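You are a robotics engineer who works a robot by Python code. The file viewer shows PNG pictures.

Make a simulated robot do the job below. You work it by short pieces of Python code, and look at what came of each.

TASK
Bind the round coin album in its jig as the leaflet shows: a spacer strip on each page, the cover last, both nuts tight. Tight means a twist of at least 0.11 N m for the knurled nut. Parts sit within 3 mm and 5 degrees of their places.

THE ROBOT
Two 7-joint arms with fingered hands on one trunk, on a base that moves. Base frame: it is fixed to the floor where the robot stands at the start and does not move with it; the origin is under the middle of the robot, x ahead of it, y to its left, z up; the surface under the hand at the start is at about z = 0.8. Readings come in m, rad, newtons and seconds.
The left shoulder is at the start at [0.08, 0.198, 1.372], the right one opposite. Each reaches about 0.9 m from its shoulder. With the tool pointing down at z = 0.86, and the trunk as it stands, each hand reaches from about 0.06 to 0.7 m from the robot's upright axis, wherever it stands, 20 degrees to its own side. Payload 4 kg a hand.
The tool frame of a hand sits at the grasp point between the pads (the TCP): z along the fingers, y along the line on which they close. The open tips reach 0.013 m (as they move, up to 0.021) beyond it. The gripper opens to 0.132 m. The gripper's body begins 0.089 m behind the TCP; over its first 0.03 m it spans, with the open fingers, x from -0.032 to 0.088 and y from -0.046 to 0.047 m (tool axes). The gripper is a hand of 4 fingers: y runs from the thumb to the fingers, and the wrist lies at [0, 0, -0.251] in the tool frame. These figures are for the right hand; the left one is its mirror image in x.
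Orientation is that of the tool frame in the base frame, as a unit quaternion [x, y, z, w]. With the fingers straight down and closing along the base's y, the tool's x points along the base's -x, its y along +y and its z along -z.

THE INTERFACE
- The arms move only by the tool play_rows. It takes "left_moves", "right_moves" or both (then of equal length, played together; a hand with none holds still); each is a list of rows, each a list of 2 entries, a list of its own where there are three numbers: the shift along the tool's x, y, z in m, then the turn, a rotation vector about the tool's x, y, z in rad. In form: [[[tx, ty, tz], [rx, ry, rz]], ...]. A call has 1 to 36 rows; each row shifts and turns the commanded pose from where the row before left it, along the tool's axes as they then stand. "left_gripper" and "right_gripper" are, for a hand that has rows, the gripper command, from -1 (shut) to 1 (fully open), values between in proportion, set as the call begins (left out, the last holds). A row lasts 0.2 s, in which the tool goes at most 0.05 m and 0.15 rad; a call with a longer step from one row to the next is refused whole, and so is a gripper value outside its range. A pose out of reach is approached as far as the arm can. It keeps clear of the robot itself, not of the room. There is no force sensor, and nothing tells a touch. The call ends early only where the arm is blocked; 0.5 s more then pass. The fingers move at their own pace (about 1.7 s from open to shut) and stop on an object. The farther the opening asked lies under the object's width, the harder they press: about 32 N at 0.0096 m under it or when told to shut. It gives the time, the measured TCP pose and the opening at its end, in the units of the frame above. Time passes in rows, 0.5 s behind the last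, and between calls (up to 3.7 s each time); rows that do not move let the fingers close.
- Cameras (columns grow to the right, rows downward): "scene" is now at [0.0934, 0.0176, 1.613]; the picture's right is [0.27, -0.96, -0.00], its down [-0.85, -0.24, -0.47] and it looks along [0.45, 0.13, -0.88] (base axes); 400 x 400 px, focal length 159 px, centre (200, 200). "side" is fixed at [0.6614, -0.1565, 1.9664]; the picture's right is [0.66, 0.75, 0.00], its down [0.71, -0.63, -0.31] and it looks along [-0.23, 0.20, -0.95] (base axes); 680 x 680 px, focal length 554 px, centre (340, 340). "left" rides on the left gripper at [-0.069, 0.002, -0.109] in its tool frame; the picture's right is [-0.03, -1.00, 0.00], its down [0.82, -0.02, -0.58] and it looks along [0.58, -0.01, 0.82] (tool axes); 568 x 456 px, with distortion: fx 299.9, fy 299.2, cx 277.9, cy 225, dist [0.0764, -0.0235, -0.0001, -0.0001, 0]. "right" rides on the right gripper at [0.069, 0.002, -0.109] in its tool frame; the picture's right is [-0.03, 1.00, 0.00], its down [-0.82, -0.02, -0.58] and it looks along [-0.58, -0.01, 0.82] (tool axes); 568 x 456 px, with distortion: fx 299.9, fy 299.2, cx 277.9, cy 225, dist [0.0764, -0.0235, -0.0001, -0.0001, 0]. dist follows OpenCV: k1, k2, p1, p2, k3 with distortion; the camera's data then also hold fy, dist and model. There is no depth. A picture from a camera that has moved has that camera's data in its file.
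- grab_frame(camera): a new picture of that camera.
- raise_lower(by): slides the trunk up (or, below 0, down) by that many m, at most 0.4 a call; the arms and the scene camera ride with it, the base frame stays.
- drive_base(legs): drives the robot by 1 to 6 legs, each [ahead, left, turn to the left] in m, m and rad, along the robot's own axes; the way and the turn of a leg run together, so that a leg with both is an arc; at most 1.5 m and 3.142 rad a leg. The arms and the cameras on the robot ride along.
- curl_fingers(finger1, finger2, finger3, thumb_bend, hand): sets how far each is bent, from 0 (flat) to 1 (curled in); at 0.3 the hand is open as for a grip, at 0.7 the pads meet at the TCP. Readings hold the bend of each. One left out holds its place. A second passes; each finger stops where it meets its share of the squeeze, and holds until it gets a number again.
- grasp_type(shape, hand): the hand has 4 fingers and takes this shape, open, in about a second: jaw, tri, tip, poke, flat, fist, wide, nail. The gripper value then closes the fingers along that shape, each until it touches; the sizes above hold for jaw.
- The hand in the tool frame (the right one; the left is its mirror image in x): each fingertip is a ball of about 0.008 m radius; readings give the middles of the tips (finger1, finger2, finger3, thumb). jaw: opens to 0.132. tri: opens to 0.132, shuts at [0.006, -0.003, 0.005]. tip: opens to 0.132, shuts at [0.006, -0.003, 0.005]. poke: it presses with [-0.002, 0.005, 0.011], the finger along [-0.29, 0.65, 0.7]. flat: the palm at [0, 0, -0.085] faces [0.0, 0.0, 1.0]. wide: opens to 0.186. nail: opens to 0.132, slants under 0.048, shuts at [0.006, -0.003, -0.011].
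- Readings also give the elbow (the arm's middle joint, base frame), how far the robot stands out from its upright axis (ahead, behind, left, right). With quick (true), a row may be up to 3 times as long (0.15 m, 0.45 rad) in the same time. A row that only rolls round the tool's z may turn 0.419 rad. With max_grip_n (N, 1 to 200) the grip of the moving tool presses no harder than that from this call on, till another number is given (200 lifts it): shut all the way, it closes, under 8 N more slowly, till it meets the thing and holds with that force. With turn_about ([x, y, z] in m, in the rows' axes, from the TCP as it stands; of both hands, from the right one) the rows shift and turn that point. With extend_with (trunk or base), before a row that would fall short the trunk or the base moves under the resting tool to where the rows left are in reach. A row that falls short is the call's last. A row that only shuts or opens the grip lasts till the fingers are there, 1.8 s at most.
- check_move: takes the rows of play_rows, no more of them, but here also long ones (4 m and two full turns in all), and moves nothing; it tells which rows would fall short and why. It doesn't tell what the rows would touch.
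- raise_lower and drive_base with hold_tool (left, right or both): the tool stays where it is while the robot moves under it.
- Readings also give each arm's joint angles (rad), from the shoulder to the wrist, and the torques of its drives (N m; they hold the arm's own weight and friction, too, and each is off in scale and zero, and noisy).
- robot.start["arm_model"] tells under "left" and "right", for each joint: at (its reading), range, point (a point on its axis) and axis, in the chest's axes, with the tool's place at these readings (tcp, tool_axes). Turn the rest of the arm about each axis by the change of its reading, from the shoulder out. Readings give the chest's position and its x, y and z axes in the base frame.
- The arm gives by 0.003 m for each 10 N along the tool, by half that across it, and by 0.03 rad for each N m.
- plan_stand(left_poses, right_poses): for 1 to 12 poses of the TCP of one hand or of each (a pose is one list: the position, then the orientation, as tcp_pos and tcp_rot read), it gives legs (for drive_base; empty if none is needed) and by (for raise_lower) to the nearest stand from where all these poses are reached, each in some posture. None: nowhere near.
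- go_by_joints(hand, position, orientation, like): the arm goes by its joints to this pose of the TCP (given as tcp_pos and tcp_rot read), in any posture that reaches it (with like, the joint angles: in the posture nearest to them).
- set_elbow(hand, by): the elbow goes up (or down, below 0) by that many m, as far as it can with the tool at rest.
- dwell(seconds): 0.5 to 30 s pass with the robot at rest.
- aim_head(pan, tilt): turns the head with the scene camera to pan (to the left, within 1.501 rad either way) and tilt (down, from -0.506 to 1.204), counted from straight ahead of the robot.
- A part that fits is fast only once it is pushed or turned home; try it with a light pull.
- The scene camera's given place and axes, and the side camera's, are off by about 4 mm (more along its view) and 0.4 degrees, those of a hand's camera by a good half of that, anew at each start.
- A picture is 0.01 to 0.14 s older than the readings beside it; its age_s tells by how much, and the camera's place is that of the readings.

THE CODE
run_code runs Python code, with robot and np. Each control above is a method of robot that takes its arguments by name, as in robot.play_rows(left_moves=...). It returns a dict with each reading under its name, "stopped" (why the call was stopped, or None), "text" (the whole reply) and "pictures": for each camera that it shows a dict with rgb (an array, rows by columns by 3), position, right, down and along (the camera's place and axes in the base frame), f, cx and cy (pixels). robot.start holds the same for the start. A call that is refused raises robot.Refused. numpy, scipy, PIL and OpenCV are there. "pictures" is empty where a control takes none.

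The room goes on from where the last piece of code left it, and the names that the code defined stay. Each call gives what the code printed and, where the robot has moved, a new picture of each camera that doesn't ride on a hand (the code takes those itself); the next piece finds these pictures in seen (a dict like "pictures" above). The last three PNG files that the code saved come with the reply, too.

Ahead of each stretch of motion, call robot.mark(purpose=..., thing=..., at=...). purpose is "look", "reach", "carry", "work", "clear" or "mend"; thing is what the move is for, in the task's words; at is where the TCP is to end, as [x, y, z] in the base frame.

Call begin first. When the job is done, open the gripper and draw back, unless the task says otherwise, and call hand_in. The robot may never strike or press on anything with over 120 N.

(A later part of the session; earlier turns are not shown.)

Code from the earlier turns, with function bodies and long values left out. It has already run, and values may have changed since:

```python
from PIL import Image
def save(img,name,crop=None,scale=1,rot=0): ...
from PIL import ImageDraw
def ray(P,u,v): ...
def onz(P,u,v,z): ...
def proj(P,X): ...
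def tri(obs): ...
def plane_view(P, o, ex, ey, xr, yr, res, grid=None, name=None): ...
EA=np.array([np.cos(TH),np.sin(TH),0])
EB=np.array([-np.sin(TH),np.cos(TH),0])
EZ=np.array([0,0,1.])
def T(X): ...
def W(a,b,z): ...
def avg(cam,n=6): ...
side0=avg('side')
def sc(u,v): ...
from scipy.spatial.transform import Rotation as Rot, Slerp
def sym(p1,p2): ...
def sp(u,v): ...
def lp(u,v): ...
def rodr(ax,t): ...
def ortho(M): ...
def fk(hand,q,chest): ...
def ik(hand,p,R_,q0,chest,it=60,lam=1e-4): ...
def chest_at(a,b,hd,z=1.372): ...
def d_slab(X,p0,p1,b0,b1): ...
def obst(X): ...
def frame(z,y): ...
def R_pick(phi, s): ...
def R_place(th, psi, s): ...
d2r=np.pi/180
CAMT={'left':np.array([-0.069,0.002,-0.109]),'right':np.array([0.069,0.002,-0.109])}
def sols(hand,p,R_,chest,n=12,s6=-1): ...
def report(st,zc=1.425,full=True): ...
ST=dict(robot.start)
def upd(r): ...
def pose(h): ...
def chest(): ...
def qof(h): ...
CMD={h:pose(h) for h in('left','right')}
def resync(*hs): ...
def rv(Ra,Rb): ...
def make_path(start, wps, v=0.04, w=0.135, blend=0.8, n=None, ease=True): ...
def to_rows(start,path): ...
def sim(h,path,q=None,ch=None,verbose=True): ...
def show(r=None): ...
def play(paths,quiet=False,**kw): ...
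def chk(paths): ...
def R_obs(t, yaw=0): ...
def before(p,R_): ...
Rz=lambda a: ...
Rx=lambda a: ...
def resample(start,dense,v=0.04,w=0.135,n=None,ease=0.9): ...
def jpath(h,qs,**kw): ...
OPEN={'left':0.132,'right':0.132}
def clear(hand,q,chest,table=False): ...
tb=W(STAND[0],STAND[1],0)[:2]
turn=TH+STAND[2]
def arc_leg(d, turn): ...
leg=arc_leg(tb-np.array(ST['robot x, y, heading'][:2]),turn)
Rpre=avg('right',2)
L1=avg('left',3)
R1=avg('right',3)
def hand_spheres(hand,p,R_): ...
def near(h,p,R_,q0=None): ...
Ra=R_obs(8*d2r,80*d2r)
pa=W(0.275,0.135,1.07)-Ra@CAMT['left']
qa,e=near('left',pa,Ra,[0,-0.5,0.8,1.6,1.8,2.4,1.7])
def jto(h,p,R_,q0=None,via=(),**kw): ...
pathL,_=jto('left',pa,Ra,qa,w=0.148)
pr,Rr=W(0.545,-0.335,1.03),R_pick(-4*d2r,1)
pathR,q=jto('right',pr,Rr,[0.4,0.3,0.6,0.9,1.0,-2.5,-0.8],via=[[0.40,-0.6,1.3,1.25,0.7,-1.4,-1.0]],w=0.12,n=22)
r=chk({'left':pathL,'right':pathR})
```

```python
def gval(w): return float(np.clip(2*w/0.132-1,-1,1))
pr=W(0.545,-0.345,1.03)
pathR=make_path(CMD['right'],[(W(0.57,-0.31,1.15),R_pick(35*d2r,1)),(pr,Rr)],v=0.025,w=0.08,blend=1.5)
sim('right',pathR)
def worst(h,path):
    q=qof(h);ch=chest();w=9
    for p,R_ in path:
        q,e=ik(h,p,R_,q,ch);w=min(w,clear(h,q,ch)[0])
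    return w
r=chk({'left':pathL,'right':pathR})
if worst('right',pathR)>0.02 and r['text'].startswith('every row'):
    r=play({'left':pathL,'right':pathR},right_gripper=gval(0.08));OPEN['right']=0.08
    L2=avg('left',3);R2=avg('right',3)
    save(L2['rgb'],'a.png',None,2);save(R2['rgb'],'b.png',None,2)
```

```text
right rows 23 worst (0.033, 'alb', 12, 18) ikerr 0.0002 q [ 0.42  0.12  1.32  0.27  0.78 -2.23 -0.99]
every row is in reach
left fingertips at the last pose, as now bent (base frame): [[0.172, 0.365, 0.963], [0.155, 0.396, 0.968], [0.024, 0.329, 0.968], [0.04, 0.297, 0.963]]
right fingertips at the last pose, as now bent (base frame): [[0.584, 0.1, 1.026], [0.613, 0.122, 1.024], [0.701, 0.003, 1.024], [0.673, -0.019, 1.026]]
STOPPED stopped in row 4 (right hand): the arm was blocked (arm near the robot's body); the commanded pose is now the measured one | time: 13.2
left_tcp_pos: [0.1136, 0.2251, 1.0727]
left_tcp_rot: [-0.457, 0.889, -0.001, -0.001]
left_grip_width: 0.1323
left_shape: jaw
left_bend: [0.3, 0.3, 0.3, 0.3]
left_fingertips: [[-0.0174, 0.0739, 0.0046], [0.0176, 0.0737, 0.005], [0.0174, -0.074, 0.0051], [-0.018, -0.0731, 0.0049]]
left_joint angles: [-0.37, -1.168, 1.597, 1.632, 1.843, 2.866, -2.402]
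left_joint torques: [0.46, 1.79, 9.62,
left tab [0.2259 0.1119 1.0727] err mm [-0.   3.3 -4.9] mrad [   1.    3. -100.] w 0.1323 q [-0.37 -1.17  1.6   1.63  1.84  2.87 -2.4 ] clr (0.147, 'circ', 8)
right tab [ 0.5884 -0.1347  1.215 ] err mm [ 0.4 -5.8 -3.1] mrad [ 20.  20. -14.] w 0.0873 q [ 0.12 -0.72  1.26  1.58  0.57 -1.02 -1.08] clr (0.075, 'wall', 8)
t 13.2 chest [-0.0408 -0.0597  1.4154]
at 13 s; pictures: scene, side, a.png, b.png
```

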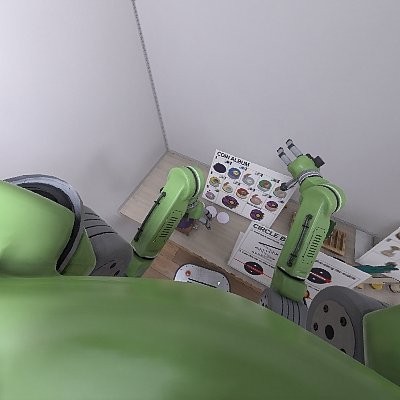

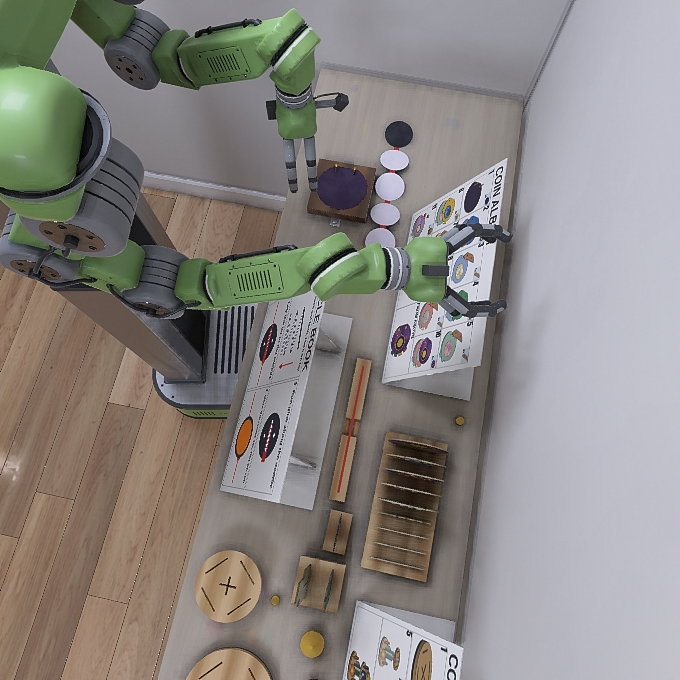

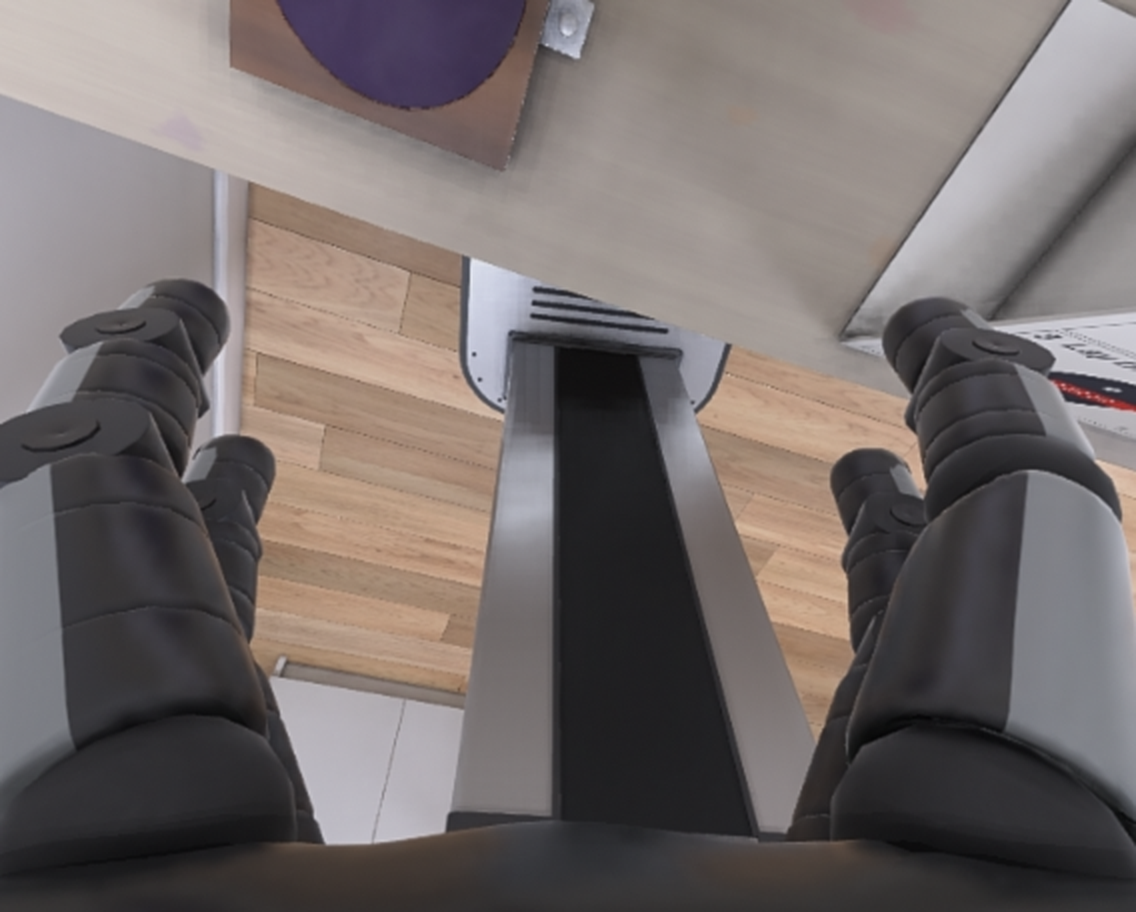

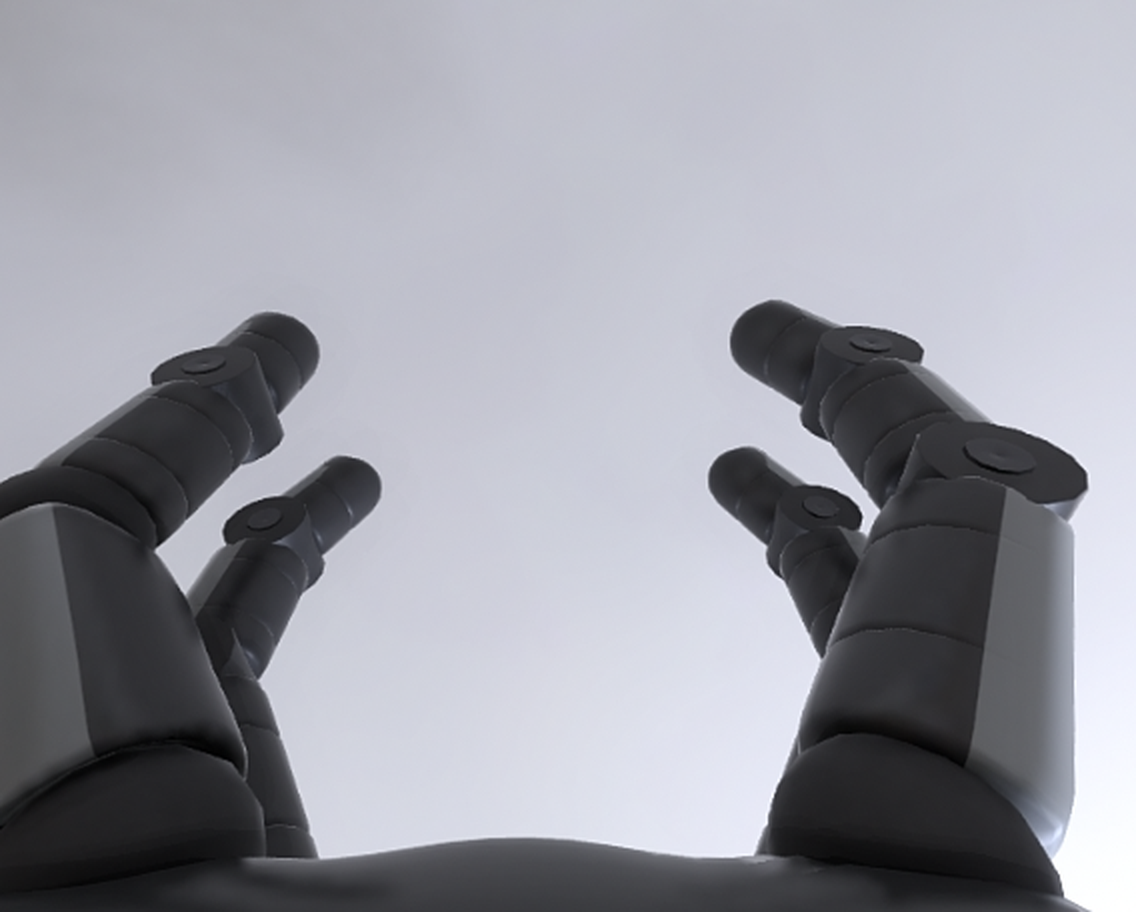

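```python
def colclr(h,q,ch=None):
    ch=ch or chest();pts=(fk(h,q,ch)[2]-ch[0])@ch[1];out=9
    for P_ in (pts[2],pts[3]):
        out=min(out,np.hypot(max(P_[0]+0.03,0),max(abs(P_[1])-0.13,0))-0.06)
    return round(out,3)
print(colclr('right',qof('right')))
v1=np.array([0.10,-0.15,0.9,1.45,0.75,-1.75,-0.85]);v2=np.array([0.42,0.1,0.8,1.15,0.85,-2.05,-0.85])
for v in (v1,v2): print(T(fk('right',v,chest())[0]),colclr('right',v))
pathR,q=jto('right',pr,Rr,[0.4,0.3,0.6,0.9,1.0,-2.5,-0.8],via=[v1,v2],w=0.08,v=0.025);sim('right',pathR);print(np.array([T(p) for p,R_ in pathR])[::2])
pathL,_=jto('left',pa,Ra,qa,w=0.148);sim('left',pathL)
r=chk({'left':pathL,'right':pathR})
```

```text
-0.006
[ 0.6195 -0.1263  1.1214] 0.047
[ 0.6238 -0.3142  1.0507] 0.085
right rows 23 worst (-0.008, 'alb', 16, 8) ikerr 0.0001 q [ 0.43  0.12  1.28  0.38  0.85 -2.33 -0.93]
[[ 0.59   -0.1334  1.2097]
 [ 0.5998 -0.1263  1.1761]
 [ 0.6093 -0.1229  1.1453]
 [ 0.6176 -0.125   1.1235]
 [ 0.6268 -0.1614  1.1038]
 [ 0.6319 -0.2073  1.0847]
 [ 0.6316 -0.2544  1.0679]
 [ 0.626  -0.3019  1.0535]
 [ 0.6052 -0.3162  1.0401]
 [ 0.5799 -0.3232  1.0318]
 [ 0.556  -0.336   1.0292]
 [ 0.545  -0.345   1.03  ]]
left rows 31 worst (0.146, 'circ', 8, 0) ikerr 0.0070 q [-0.09 -0.34  0.51  1.94  1.71  2.84  1.5 ]
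every row is in reach
left fingertips at the last pose, as now bent (base frame): [[0.173, 0.364, 0.964], [0.157, 0.396, 0.969], [0.025, 0.329, 0.969], [0.041, 0.297, 0.964]]
right fingertips at the last pose, as now bent (base frame): [[0.6, 0.078, 1.025], [0.629, 0.1, 1.023], [0.686, 0.025, 1.023], [0.661, -0.003, 1.025]]
at 13 s; pictures: scene, side
```

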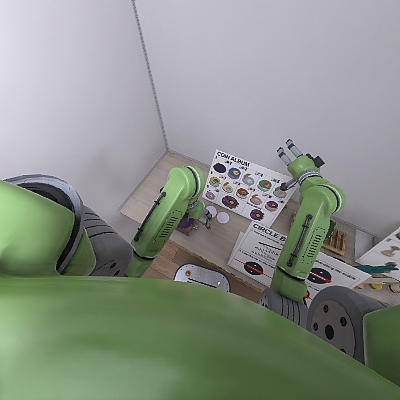

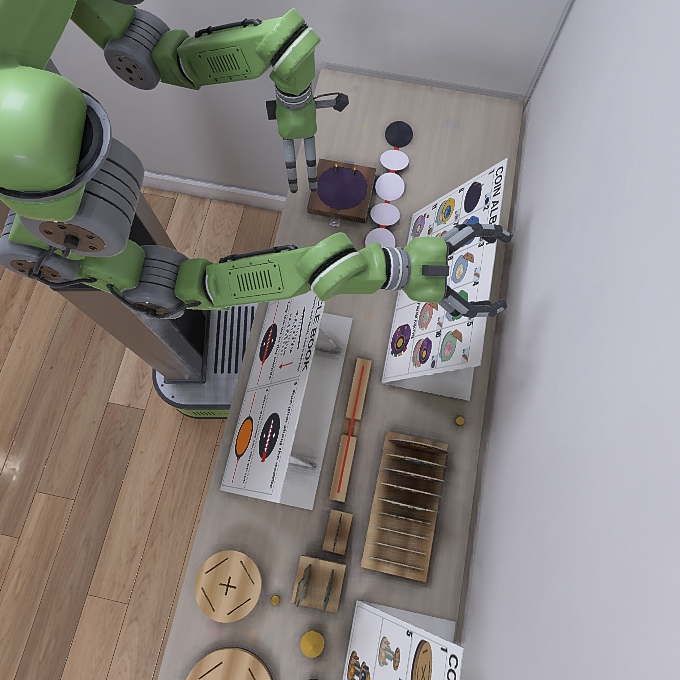

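```python
def sim(h,path,q=None,ch=None,verbose=True):
    q=qof(h) if q is None else q;ch=ch or chest();worst=(9,);emax=0;cc=[]
    for i,(p,R_) in enumerate(path):
        q,e=ik(h,p,R_,q,ch);c=clear(h,q,ch);emax=max(emax,e);cc.append(colclr(h,q,ch))
        if c[0]<worst[0]: worst=c+(i,)
    if verbose: print(h,'rows',len(path),'worst',worst,'col',min(cc),int(np.argmin(cc)),'ikerr %.4f'%emax,'q',np.round(q,2))
    return q,worst[0],cc
pathR=make_path(CMD['right'],[(W(0.615,-0.135,1.175),frame(0.72*EA+0.12*EB-0.68*EZ,EB)),(W(0.61,-0.32,1.145),R_pick(36*d2r,1)),(pr,Rr)],v=0.028,w=0.09,blend=1.0)
q,wc,cc=sim('right',pathR);print(np.array(cc))
r=chk({'left':pathL,'right':pathR})
```

```text
right rows 24 worst (0.046, 'alb', 12, 17) col -0.005 0 ikerr 0.0001 q [ 0.43  0.11  1.3   0.35  0.83 -2.31 -0.94]
[-0.005 -0.004 -0.003  0.     0.004  0.008  0.012  0.014  0.012  0.009  0.008  0.008  0.01   0.014  0.019  0.025  0.032  0.04   0.049  0.059  0.07   0.079
  0.086  0.088]
every row is in reach
left fingertips at the last pose, as now bent (base frame): [[0.173, 0.364, 0.964], [0.157, 0.396, 0.969], [0.025, 0.329, 0.969], [0.041, 0.297, 0.964]]
right fingertips at the last pose, as now bent (base frame): [[0.6, 0.078, 1.025], [0.629, 0.099, 1.023], [0.686, 0.024, 1.023], [0.661, -0.003, 1.025]]
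at 13 s; pictures: scene, side
```

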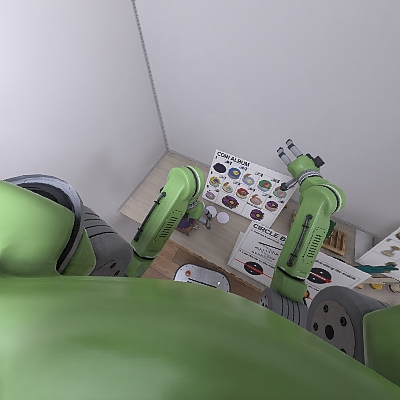

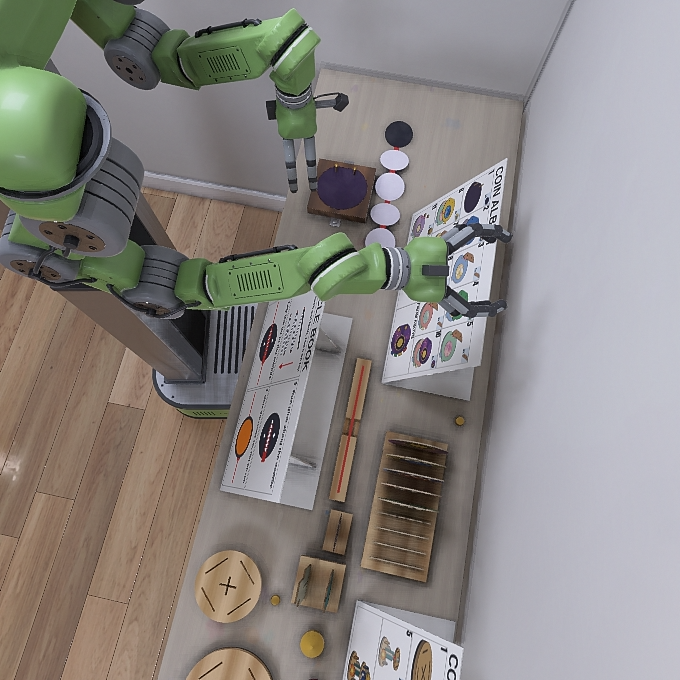

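```python
pathR=make_path(CMD['right'],[(W(0.615,-0.135,1.155),frame(0.62*EA+0.1*EB-0.78*EZ,EB)),(W(0.605,-0.32,1.125),R_pick(28*d2r,1)),(pr,Rr)],v=0.028,w=0.09,blend=1.0)
q,wc,cc=sim('right',pathR);print(np.array(cc))
r=chk({'left':pathL,'right':pathR})
if wc>0.02 and r['text'].startswith('every row'):
    r=play({'left':pathL,'right':pathR})
    L2=avg('left',3);R2=avg('right',3)
    save(L2['rgb'],'a.png',None,2);save(R2['rgb'],'b.png',None,2)
```

```text
right rows 24 worst (0.039, 'alb', 20, 14) col -0.005 0 ikerr 0.0001 q [ 0.43  0.11  1.3   0.35  0.84 -2.32 -0.94]
[-0.005 -0.005 -0.003 -0.001  0.002  0.006  0.011  0.017  0.022  0.023  0.022  0.021  0.021  0.023  0.027  0.032  0.038  0.045  0.053  0.062  0.072  0.08
  0.086  0.088]
every row is in reach
left fingertips at the last pose, as now bent (base frame): [[0.173, 0.364, 0.964], [0.157, 0.396, 0.969], [0.025, 0.329, 0.969], [0.041, 0.297, 0.964]]
right fingertips at the last pose, as now bent (base frame): [[0.601, 0.078, 1.025], [0.629, 0.1, 1.023], [0.686, 0.024, 1.023], [0.661, -0.003, 1.025]]
left tab [0.2876 0.2174 0.9723] err mm [ 0.1 -0.1  0.6] mrad [-0.  6.  2.] w 0.1323 q [-0.09 -0.42  0.6   1.85  1.91  2.63  1.7 ] clr (0.162, 'alb', 12)
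right tab [ 0.5472 -0.3453  1.0306] err mm [ 2.2 -0.3  0.6] mrad [ 1. -4. -2.] w 0.0803 q [ 0.43  0.11  1.23  0.42  0.83 -2.3  -0.95] clr (0.055, 'alb', 13)
t 20.4 chest [-0.0405 -0.0604  1.4308]
at 20 s; pictures: scene, side, a.png, b.png
```

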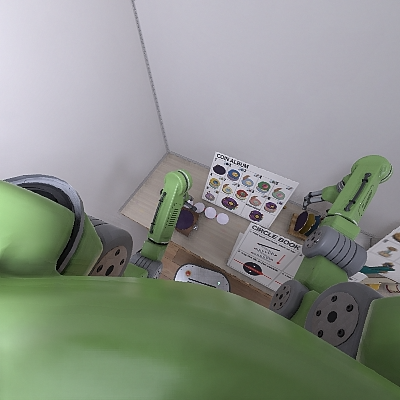

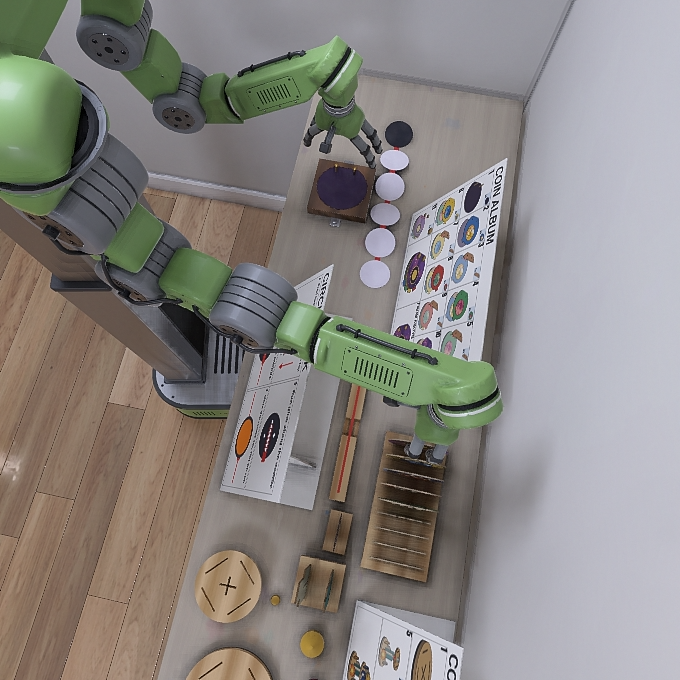

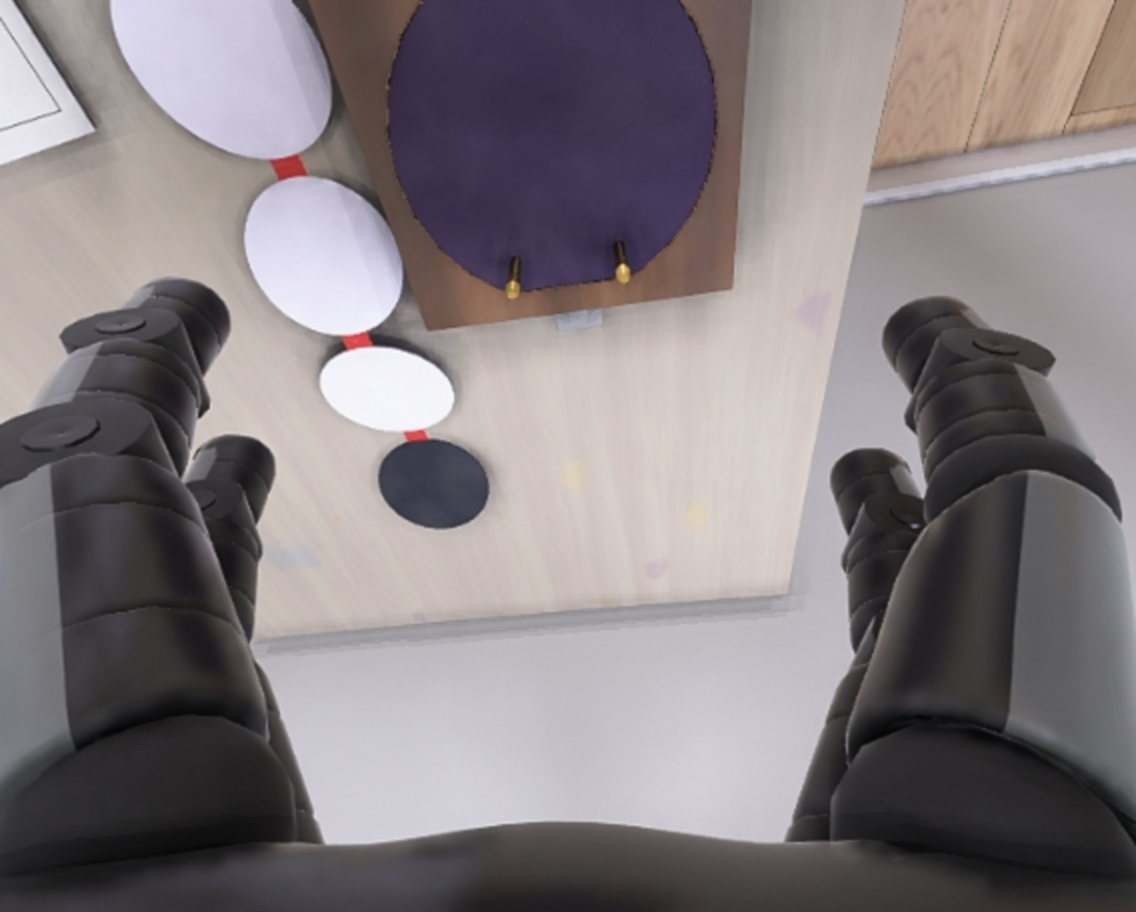

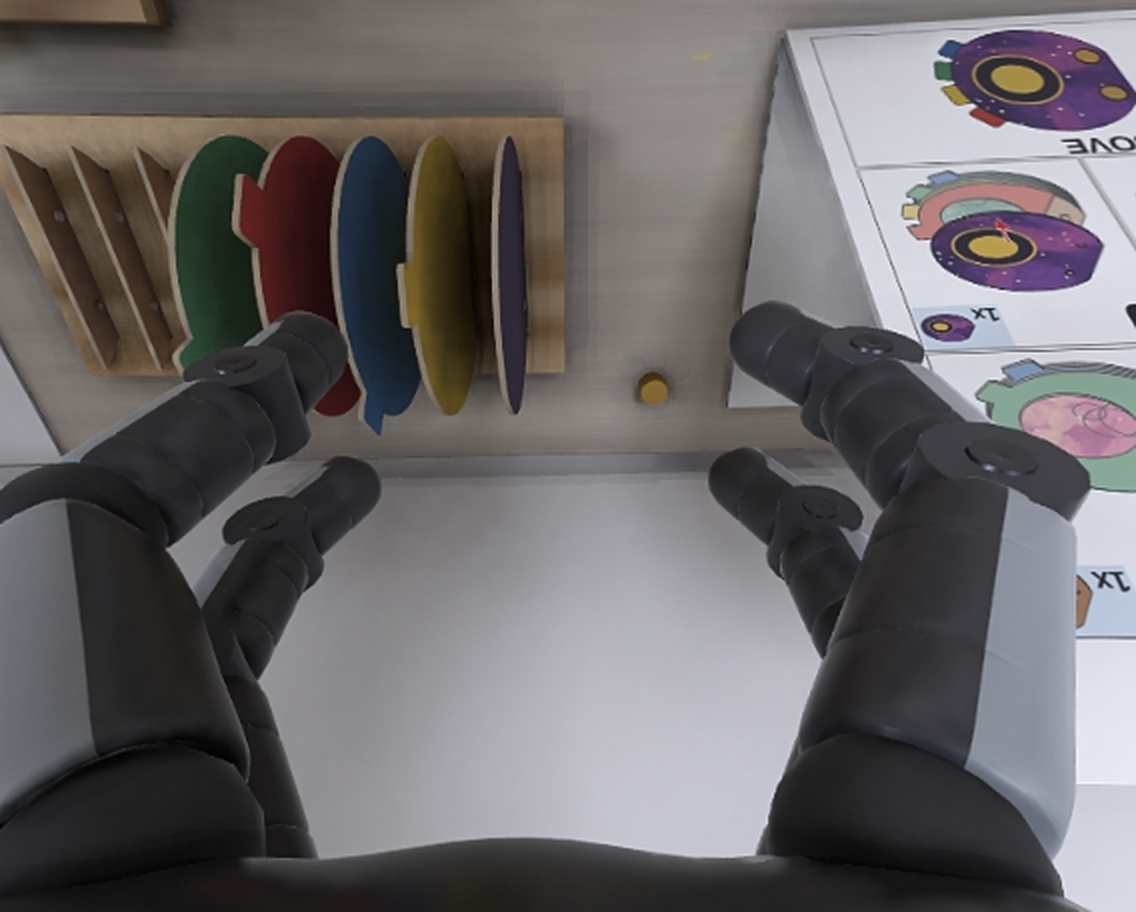

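```python
def zoom(P,crop,scale,name,step=10,gam=1.0,pts=None):
    img=(255*(P['rgb']/255.)**gam).astype(np.uint8)
    im=Image.fromarray(img).crop(crop);im=im.resize((im.width*scale,im.height*scale),Image.BICUBIC);d=ImageDraw.Draw(im,'RGBA')
    for u in range(-(-crop[0]//step)*step,crop[2],step):
        x=(u-crop[0]+.5)*scale;d.line([x,0,x,8],fill=(0,255,255,255));d.text((x+2,8),str(u),fill=(0,255,255,255))
    for v in range(-(-crop[1]//step)*step,crop[3],step):
        y=(v-crop[1]+.5)*scale;d.line([0,y,8,y],fill=(0,255,255,255));d.text((10,y-4),str(v),fill=(0,255,255,255))
    if pts is not None:
        for u,v in np.reshape(pts,(-1,2)):
            x=(u-crop[0]+.5)*scale;y=(v-crop[1]+.5)*scale;d.ellipse([x-1.2,y-1.2,x+1.2,y+1.2],fill=(0,255,0,255))
    im.save(name)
zoom(L2,(235,105,335,165),12,'a.png',gam=0.7)
zoom(R2,(0,50,150,200),8,'b.png',gam=0.7)
zoom(R2,(140,50,345,230),6,'c.png',gam=0.7)
print(T(L2['position']),T(R2['position']))
```

```text
[0.2738 0.135  1.0706] [ 0.4845 -0.344   1.142 ]
at 20 s; pictures: a.png, b.png, c.png
```

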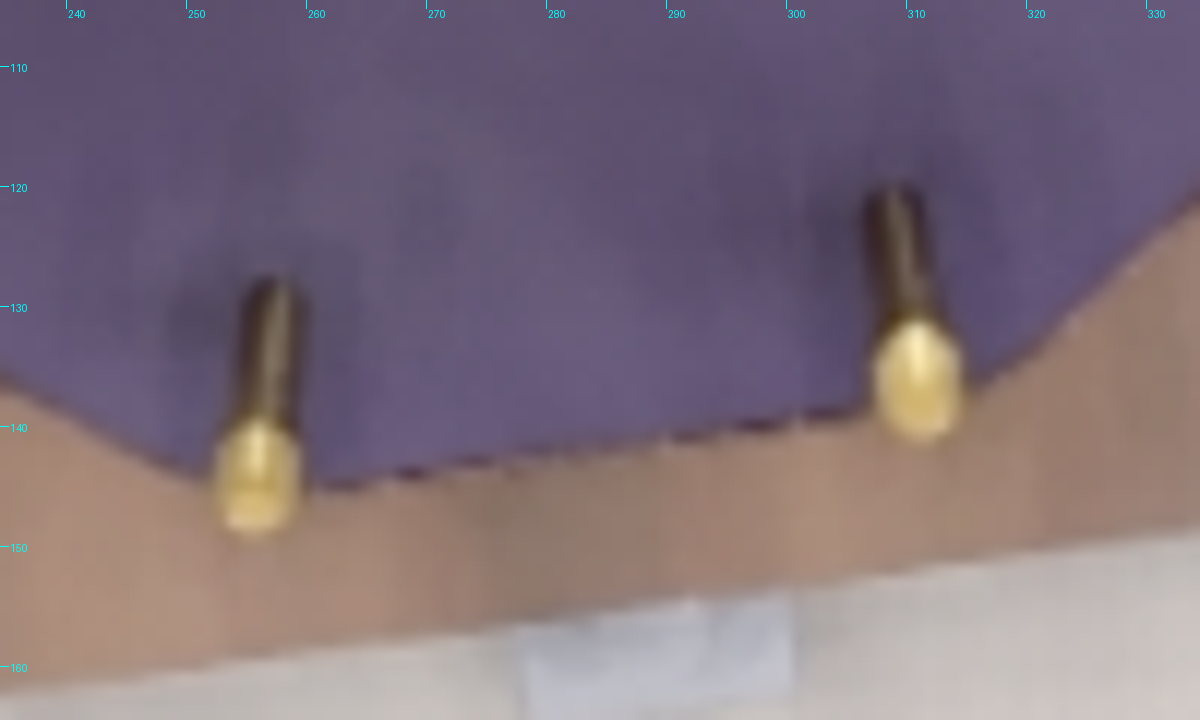

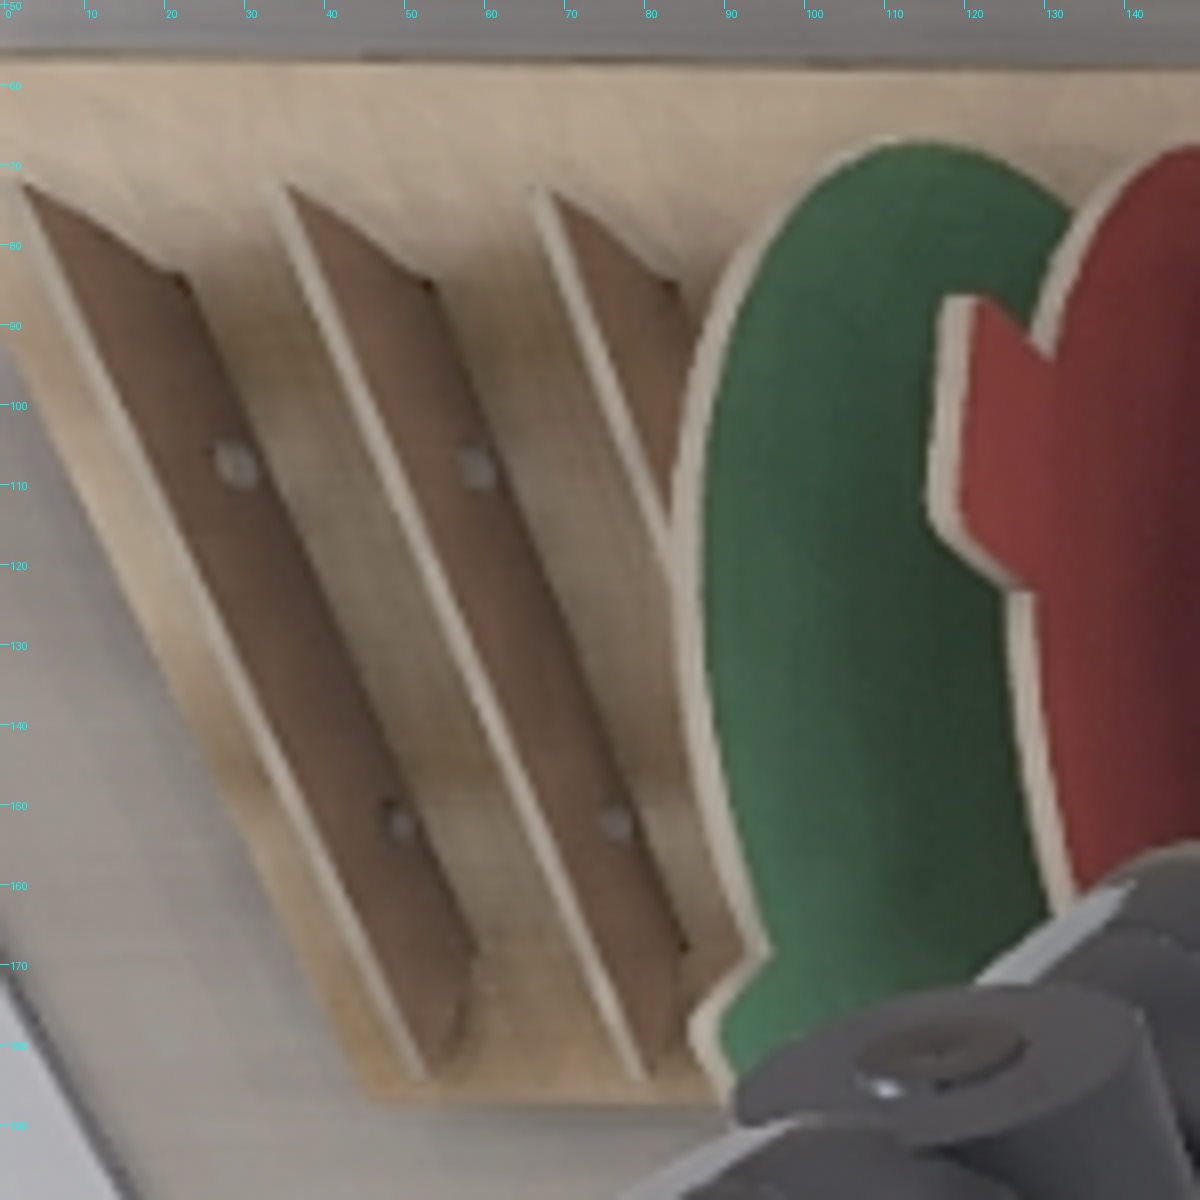

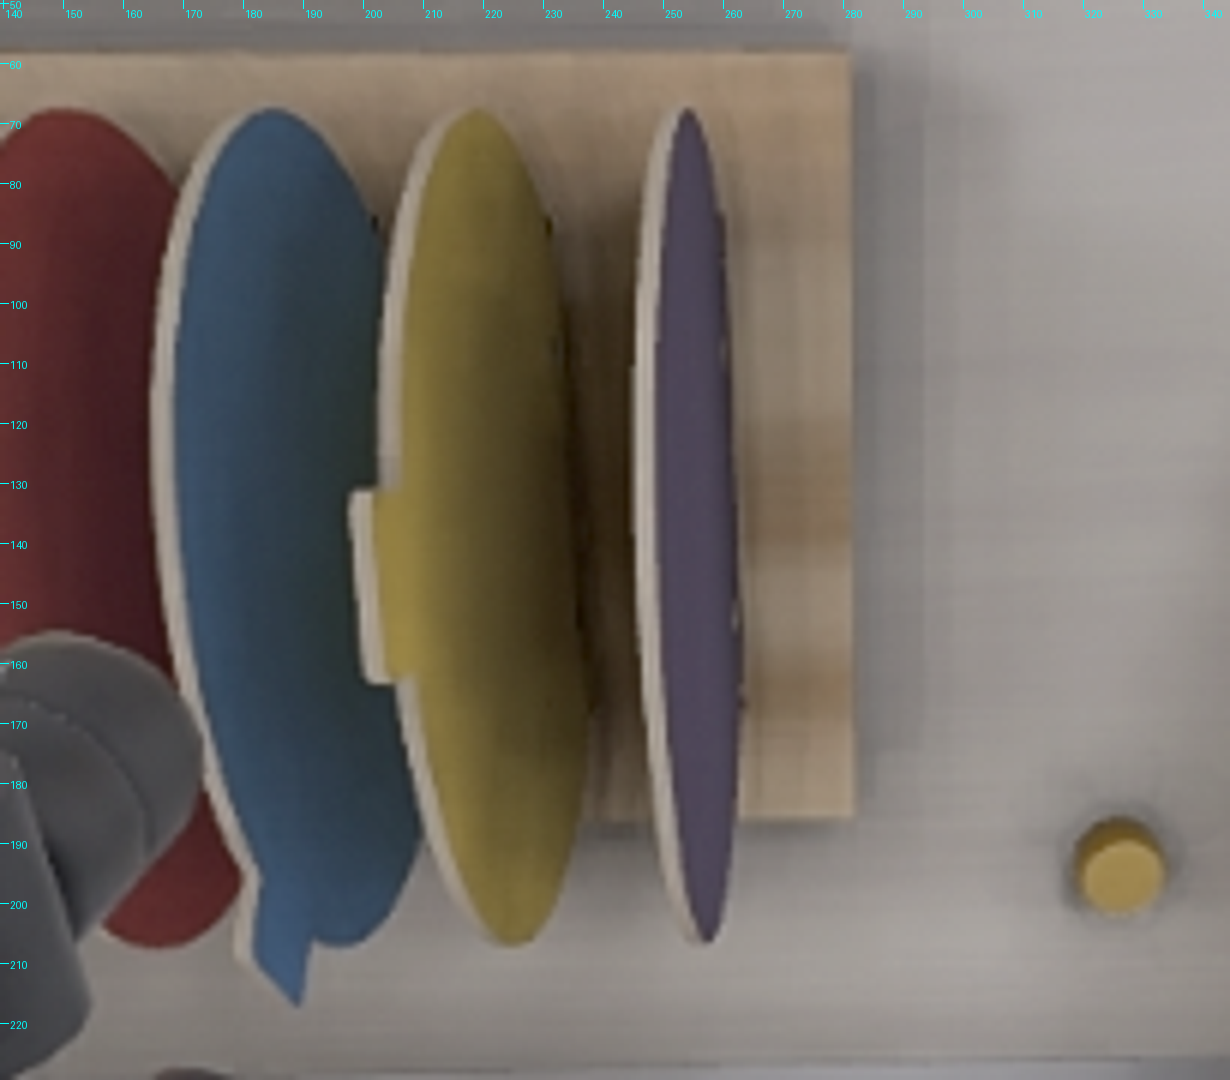

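```python
side1=avg('side',5)
zoom(L1,(100,0,290,100),7,'a.png',gam=0.7)
zoom(side1,(300,150,385,235),13,'b.png',gam=0.8)
zoom(side0,(355,425,470,590),7,'c.png',gam=0.8)
```

```text
at 20 s; pictures: a.png, b.png, c.png
```

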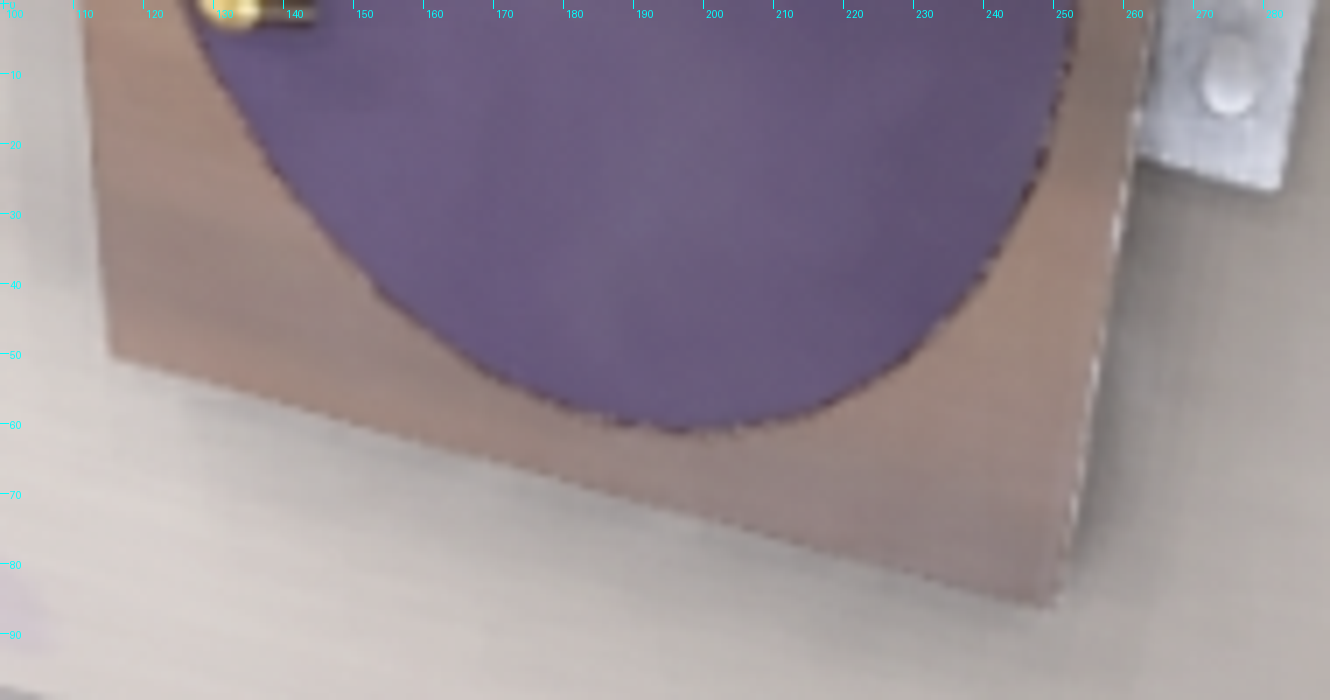

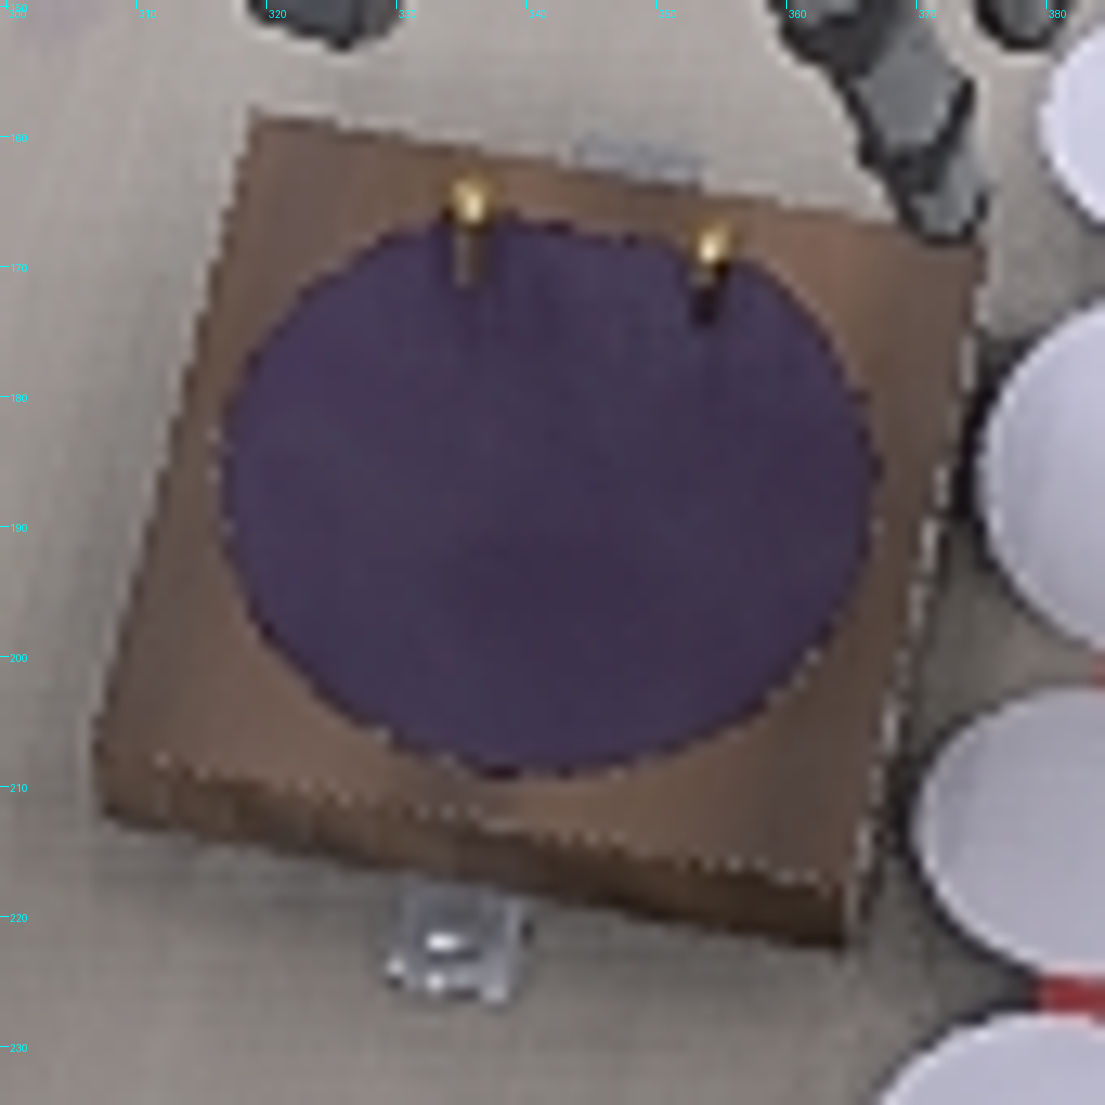

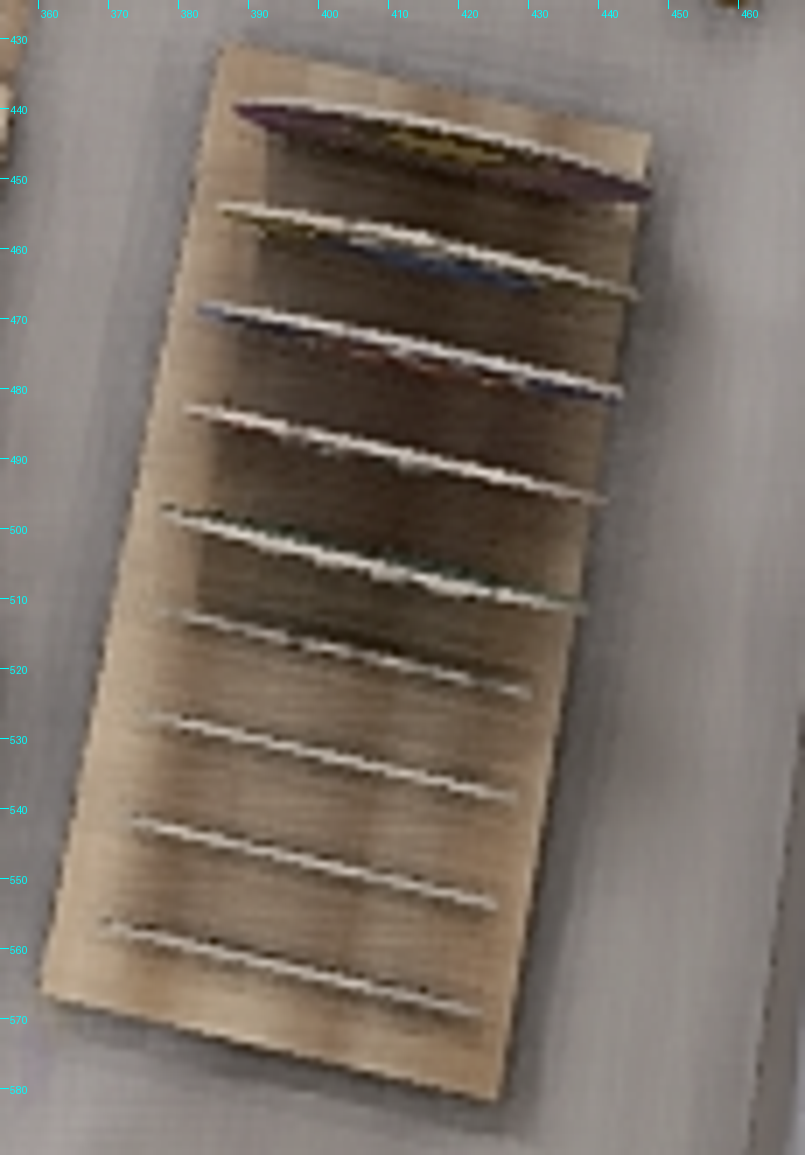

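```python
def tp(nm,obs):
    X,e=tri(obs);print(nm,T(X),[tuple(map(float,x)) for x in e]);return X
tp('jigNL',[(L1,115,50.3),(L2,366.3,144.7),(side1,319,158.3)])
tp('jigNL hand',[(L1,115,50.3),(L2,366.3,144.7)])
tp('jigFL',[(L2,213.5,165),(side1,375.6,167.8)])
tp('jigNR',[(L1,250.3,86),(side1,306.6,207)])
tp('postN base',[(L2,308.8,121.7),(side1,335.5,171)])
tp('postN tip',[(L2,311.2,138.5),(side1,336,164.2)])
tp('postF base',[(L2,257.4,129.5),(side1,353.6,173.7)])
tp('postF tip',[(L2,255.6,146.5),(side1,354.6,167.7)])
tp('rackNL',[(R2,281.3,58),(side0,386,430.3)])
tp('rackFL',[(R2,282,185.5),(side0,447.5,443.5)])
tp('rackFR',[(R2,45.5,187),(side0,425.8,581.8)])
tp('sp4 far',[(R2,52.5,184.3),(side0,423.3,569.5)])
tp('sp4 near',[(R2,1,72.3),(side0,368.5,556.7)])
tp('sp3 far',[(R2,79.6,184.5),(side0,425.7,554)])
tp('sp3 near',[(R2,34,72.4),(side0,371.5,541.5)])
tp('nut1 top',[(R2,326.3,195.3),(side0,459.7,420.3)])
```

```text
jigNL [0.2245 0.2613 0.8571] [(0.47, -0.72), (-0.32, 0.94), (-0.4, 0.05)]
jigNL hand [0.2224 0.2649 0.8496] [(-0.01, -0.19), (0.21, -0.04)]
jigFL [0.3582 0.2801 0.8275] [(-0.21, 2.85), (-0.44, 1.06)]
jigNR [0.2223 0.1363 0.8431] [(0.07, -0.27), (-0.11, -0.02)]
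postN base [0.2679 0.2399 0.8486] [(-1.78, 1.45), (-0.66, 0.27)]
postN tip [0.2681 0.2436 0.8691] [(-2.21, 2.22), (-0.82, 0.46)]
postF base [0.3098 0.2465 0.8382] [(-1.54, 3.18), (-0.83, 0.88)]
postF tip [0.3112 0.2528 0.8536] [(-0.91, 2.83), (-0.58, 0.84)]
rackNL [ 0.4932 -0.3428  0.8913] [(-0.03, -5.82), (1.8, 0.4)]
rackFL [ 0.6141 -0.3411  0.8547] [(2.8, 1.75), (-1.11, 1.33)]
rackFR [ 0.6162 -0.598   0.8373] [(-0.78, -1.04), (0.66, -0.07)]
sp4 far [ 0.6062 -0.5769  0.853 ] [(-1.0, -1.36), (0.82, -0.09)]
sp4 near [ 0.504  -0.5759  0.8524] [(-2.04, -4.53), (1.74, 0.37)]
sp3 far [ 0.6061 -0.5493  0.8549] [(-0.92, -1.26), (0.75, -0.11)]
sp3 near [ 0.5043 -0.5484  0.8537] [(-1.71, -4.18), (1.59, 0.33)]
nut1 top [ 0.6362 -0.2885  0.8338] [(4.86, 1.09), (-0.89, 2.6)]
at 20 s; pictures: none, as the robot has not moved
```

```python
Ro=R_obs(35*d2r,90*d2r);po=W(0.289,0.255,1.015)-Ro@CAMT['left']
pathL=make_path(CMD['left'],[(po,Ro)],v=0.025,w=0.08,blend=1.0)
pathR=make_path(CMD['right'],[(W(0.556,-0.424,1.0),R_pick(-8*d2r,1))],v=0.015,w=0.08,blend=1.0)
ql,wl,_=sim('left',pathL);qr,wr,_=sim('right',pathR)
r=chk({'left':pathL,'right':pathR})
if min(wl,wr)>0.02 and r['text'].startswith('every row'):
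    r=play({'left':pathL,'right':pathR},right_gripper=gval(0.014));OPEN['right']=0.014
    L3=avg('left',3);R3=avg('right',3);print(ST['right_fingertips'],ST['right_bend'])
    save(L3['rgb'],'a.png',None,2);save(R3['rgb'],'b.png',None,2)
```

```text
left rows 10 worst (0.161, 'alb', 12, 0) col 0.024 1 ikerr 0.0002 q [ 0.06 -0.29  0.37  1.82  1.84  2.09  2.02]
right rows 9 worst (0.054, 'wall', 31, 8) col 0.088 0 ikerr 0.0002 q [ 0.56  0.42  0.88  0.34  0.73 -2.2  -1.15]
every row is in reach
left fingertips at the last pose, as now bent (base frame): [[0.072, 0.506, 0.951], [0.054, 0.529, 0.972], [-0.064, 0.441, 0.972], [-0.047, 0.417, 0.951]]
right fingertips at the last pose, as now bent (base frame): [[0.656, 0.022, 0.997], [0.685, 0.044, 0.991], [0.742, -0.033, 0.991], [0.714, -0.055, 0.996]]
left tab [0.2868 0.3732 0.9661] err mm [-0.2 -0.9  0.8] mrad [1. 2. 2.] w 0.1323 q [ 0.06 -0.3   0.37  1.83  1.83  2.1   2.01] clr (0.177, 'wallL', 16)
right tab [ 0.557  -0.4226  0.9994] err mm [ 1.   1.4 -0.6] mrad [-3. -5.  1.] w 0.0137 q [ 0.56  0.42  0.89  0.33  0.73 -2.2  -1.15] clr (0.055, 'wall', 31)
t 23.5 chest [-0.0403 -0.0605  1.4308]
[[0.0185, 0.0156, 0.0047], [-0.0181, 0.0139, 0.0049], [-0.018, -0.0133, 0.0055], [0.0183, -0.0148, 0.0054]] [0.66, 0.66, 0.66, 0.66]
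at 24 s; pictures: scene, side, a.png, b.png
```

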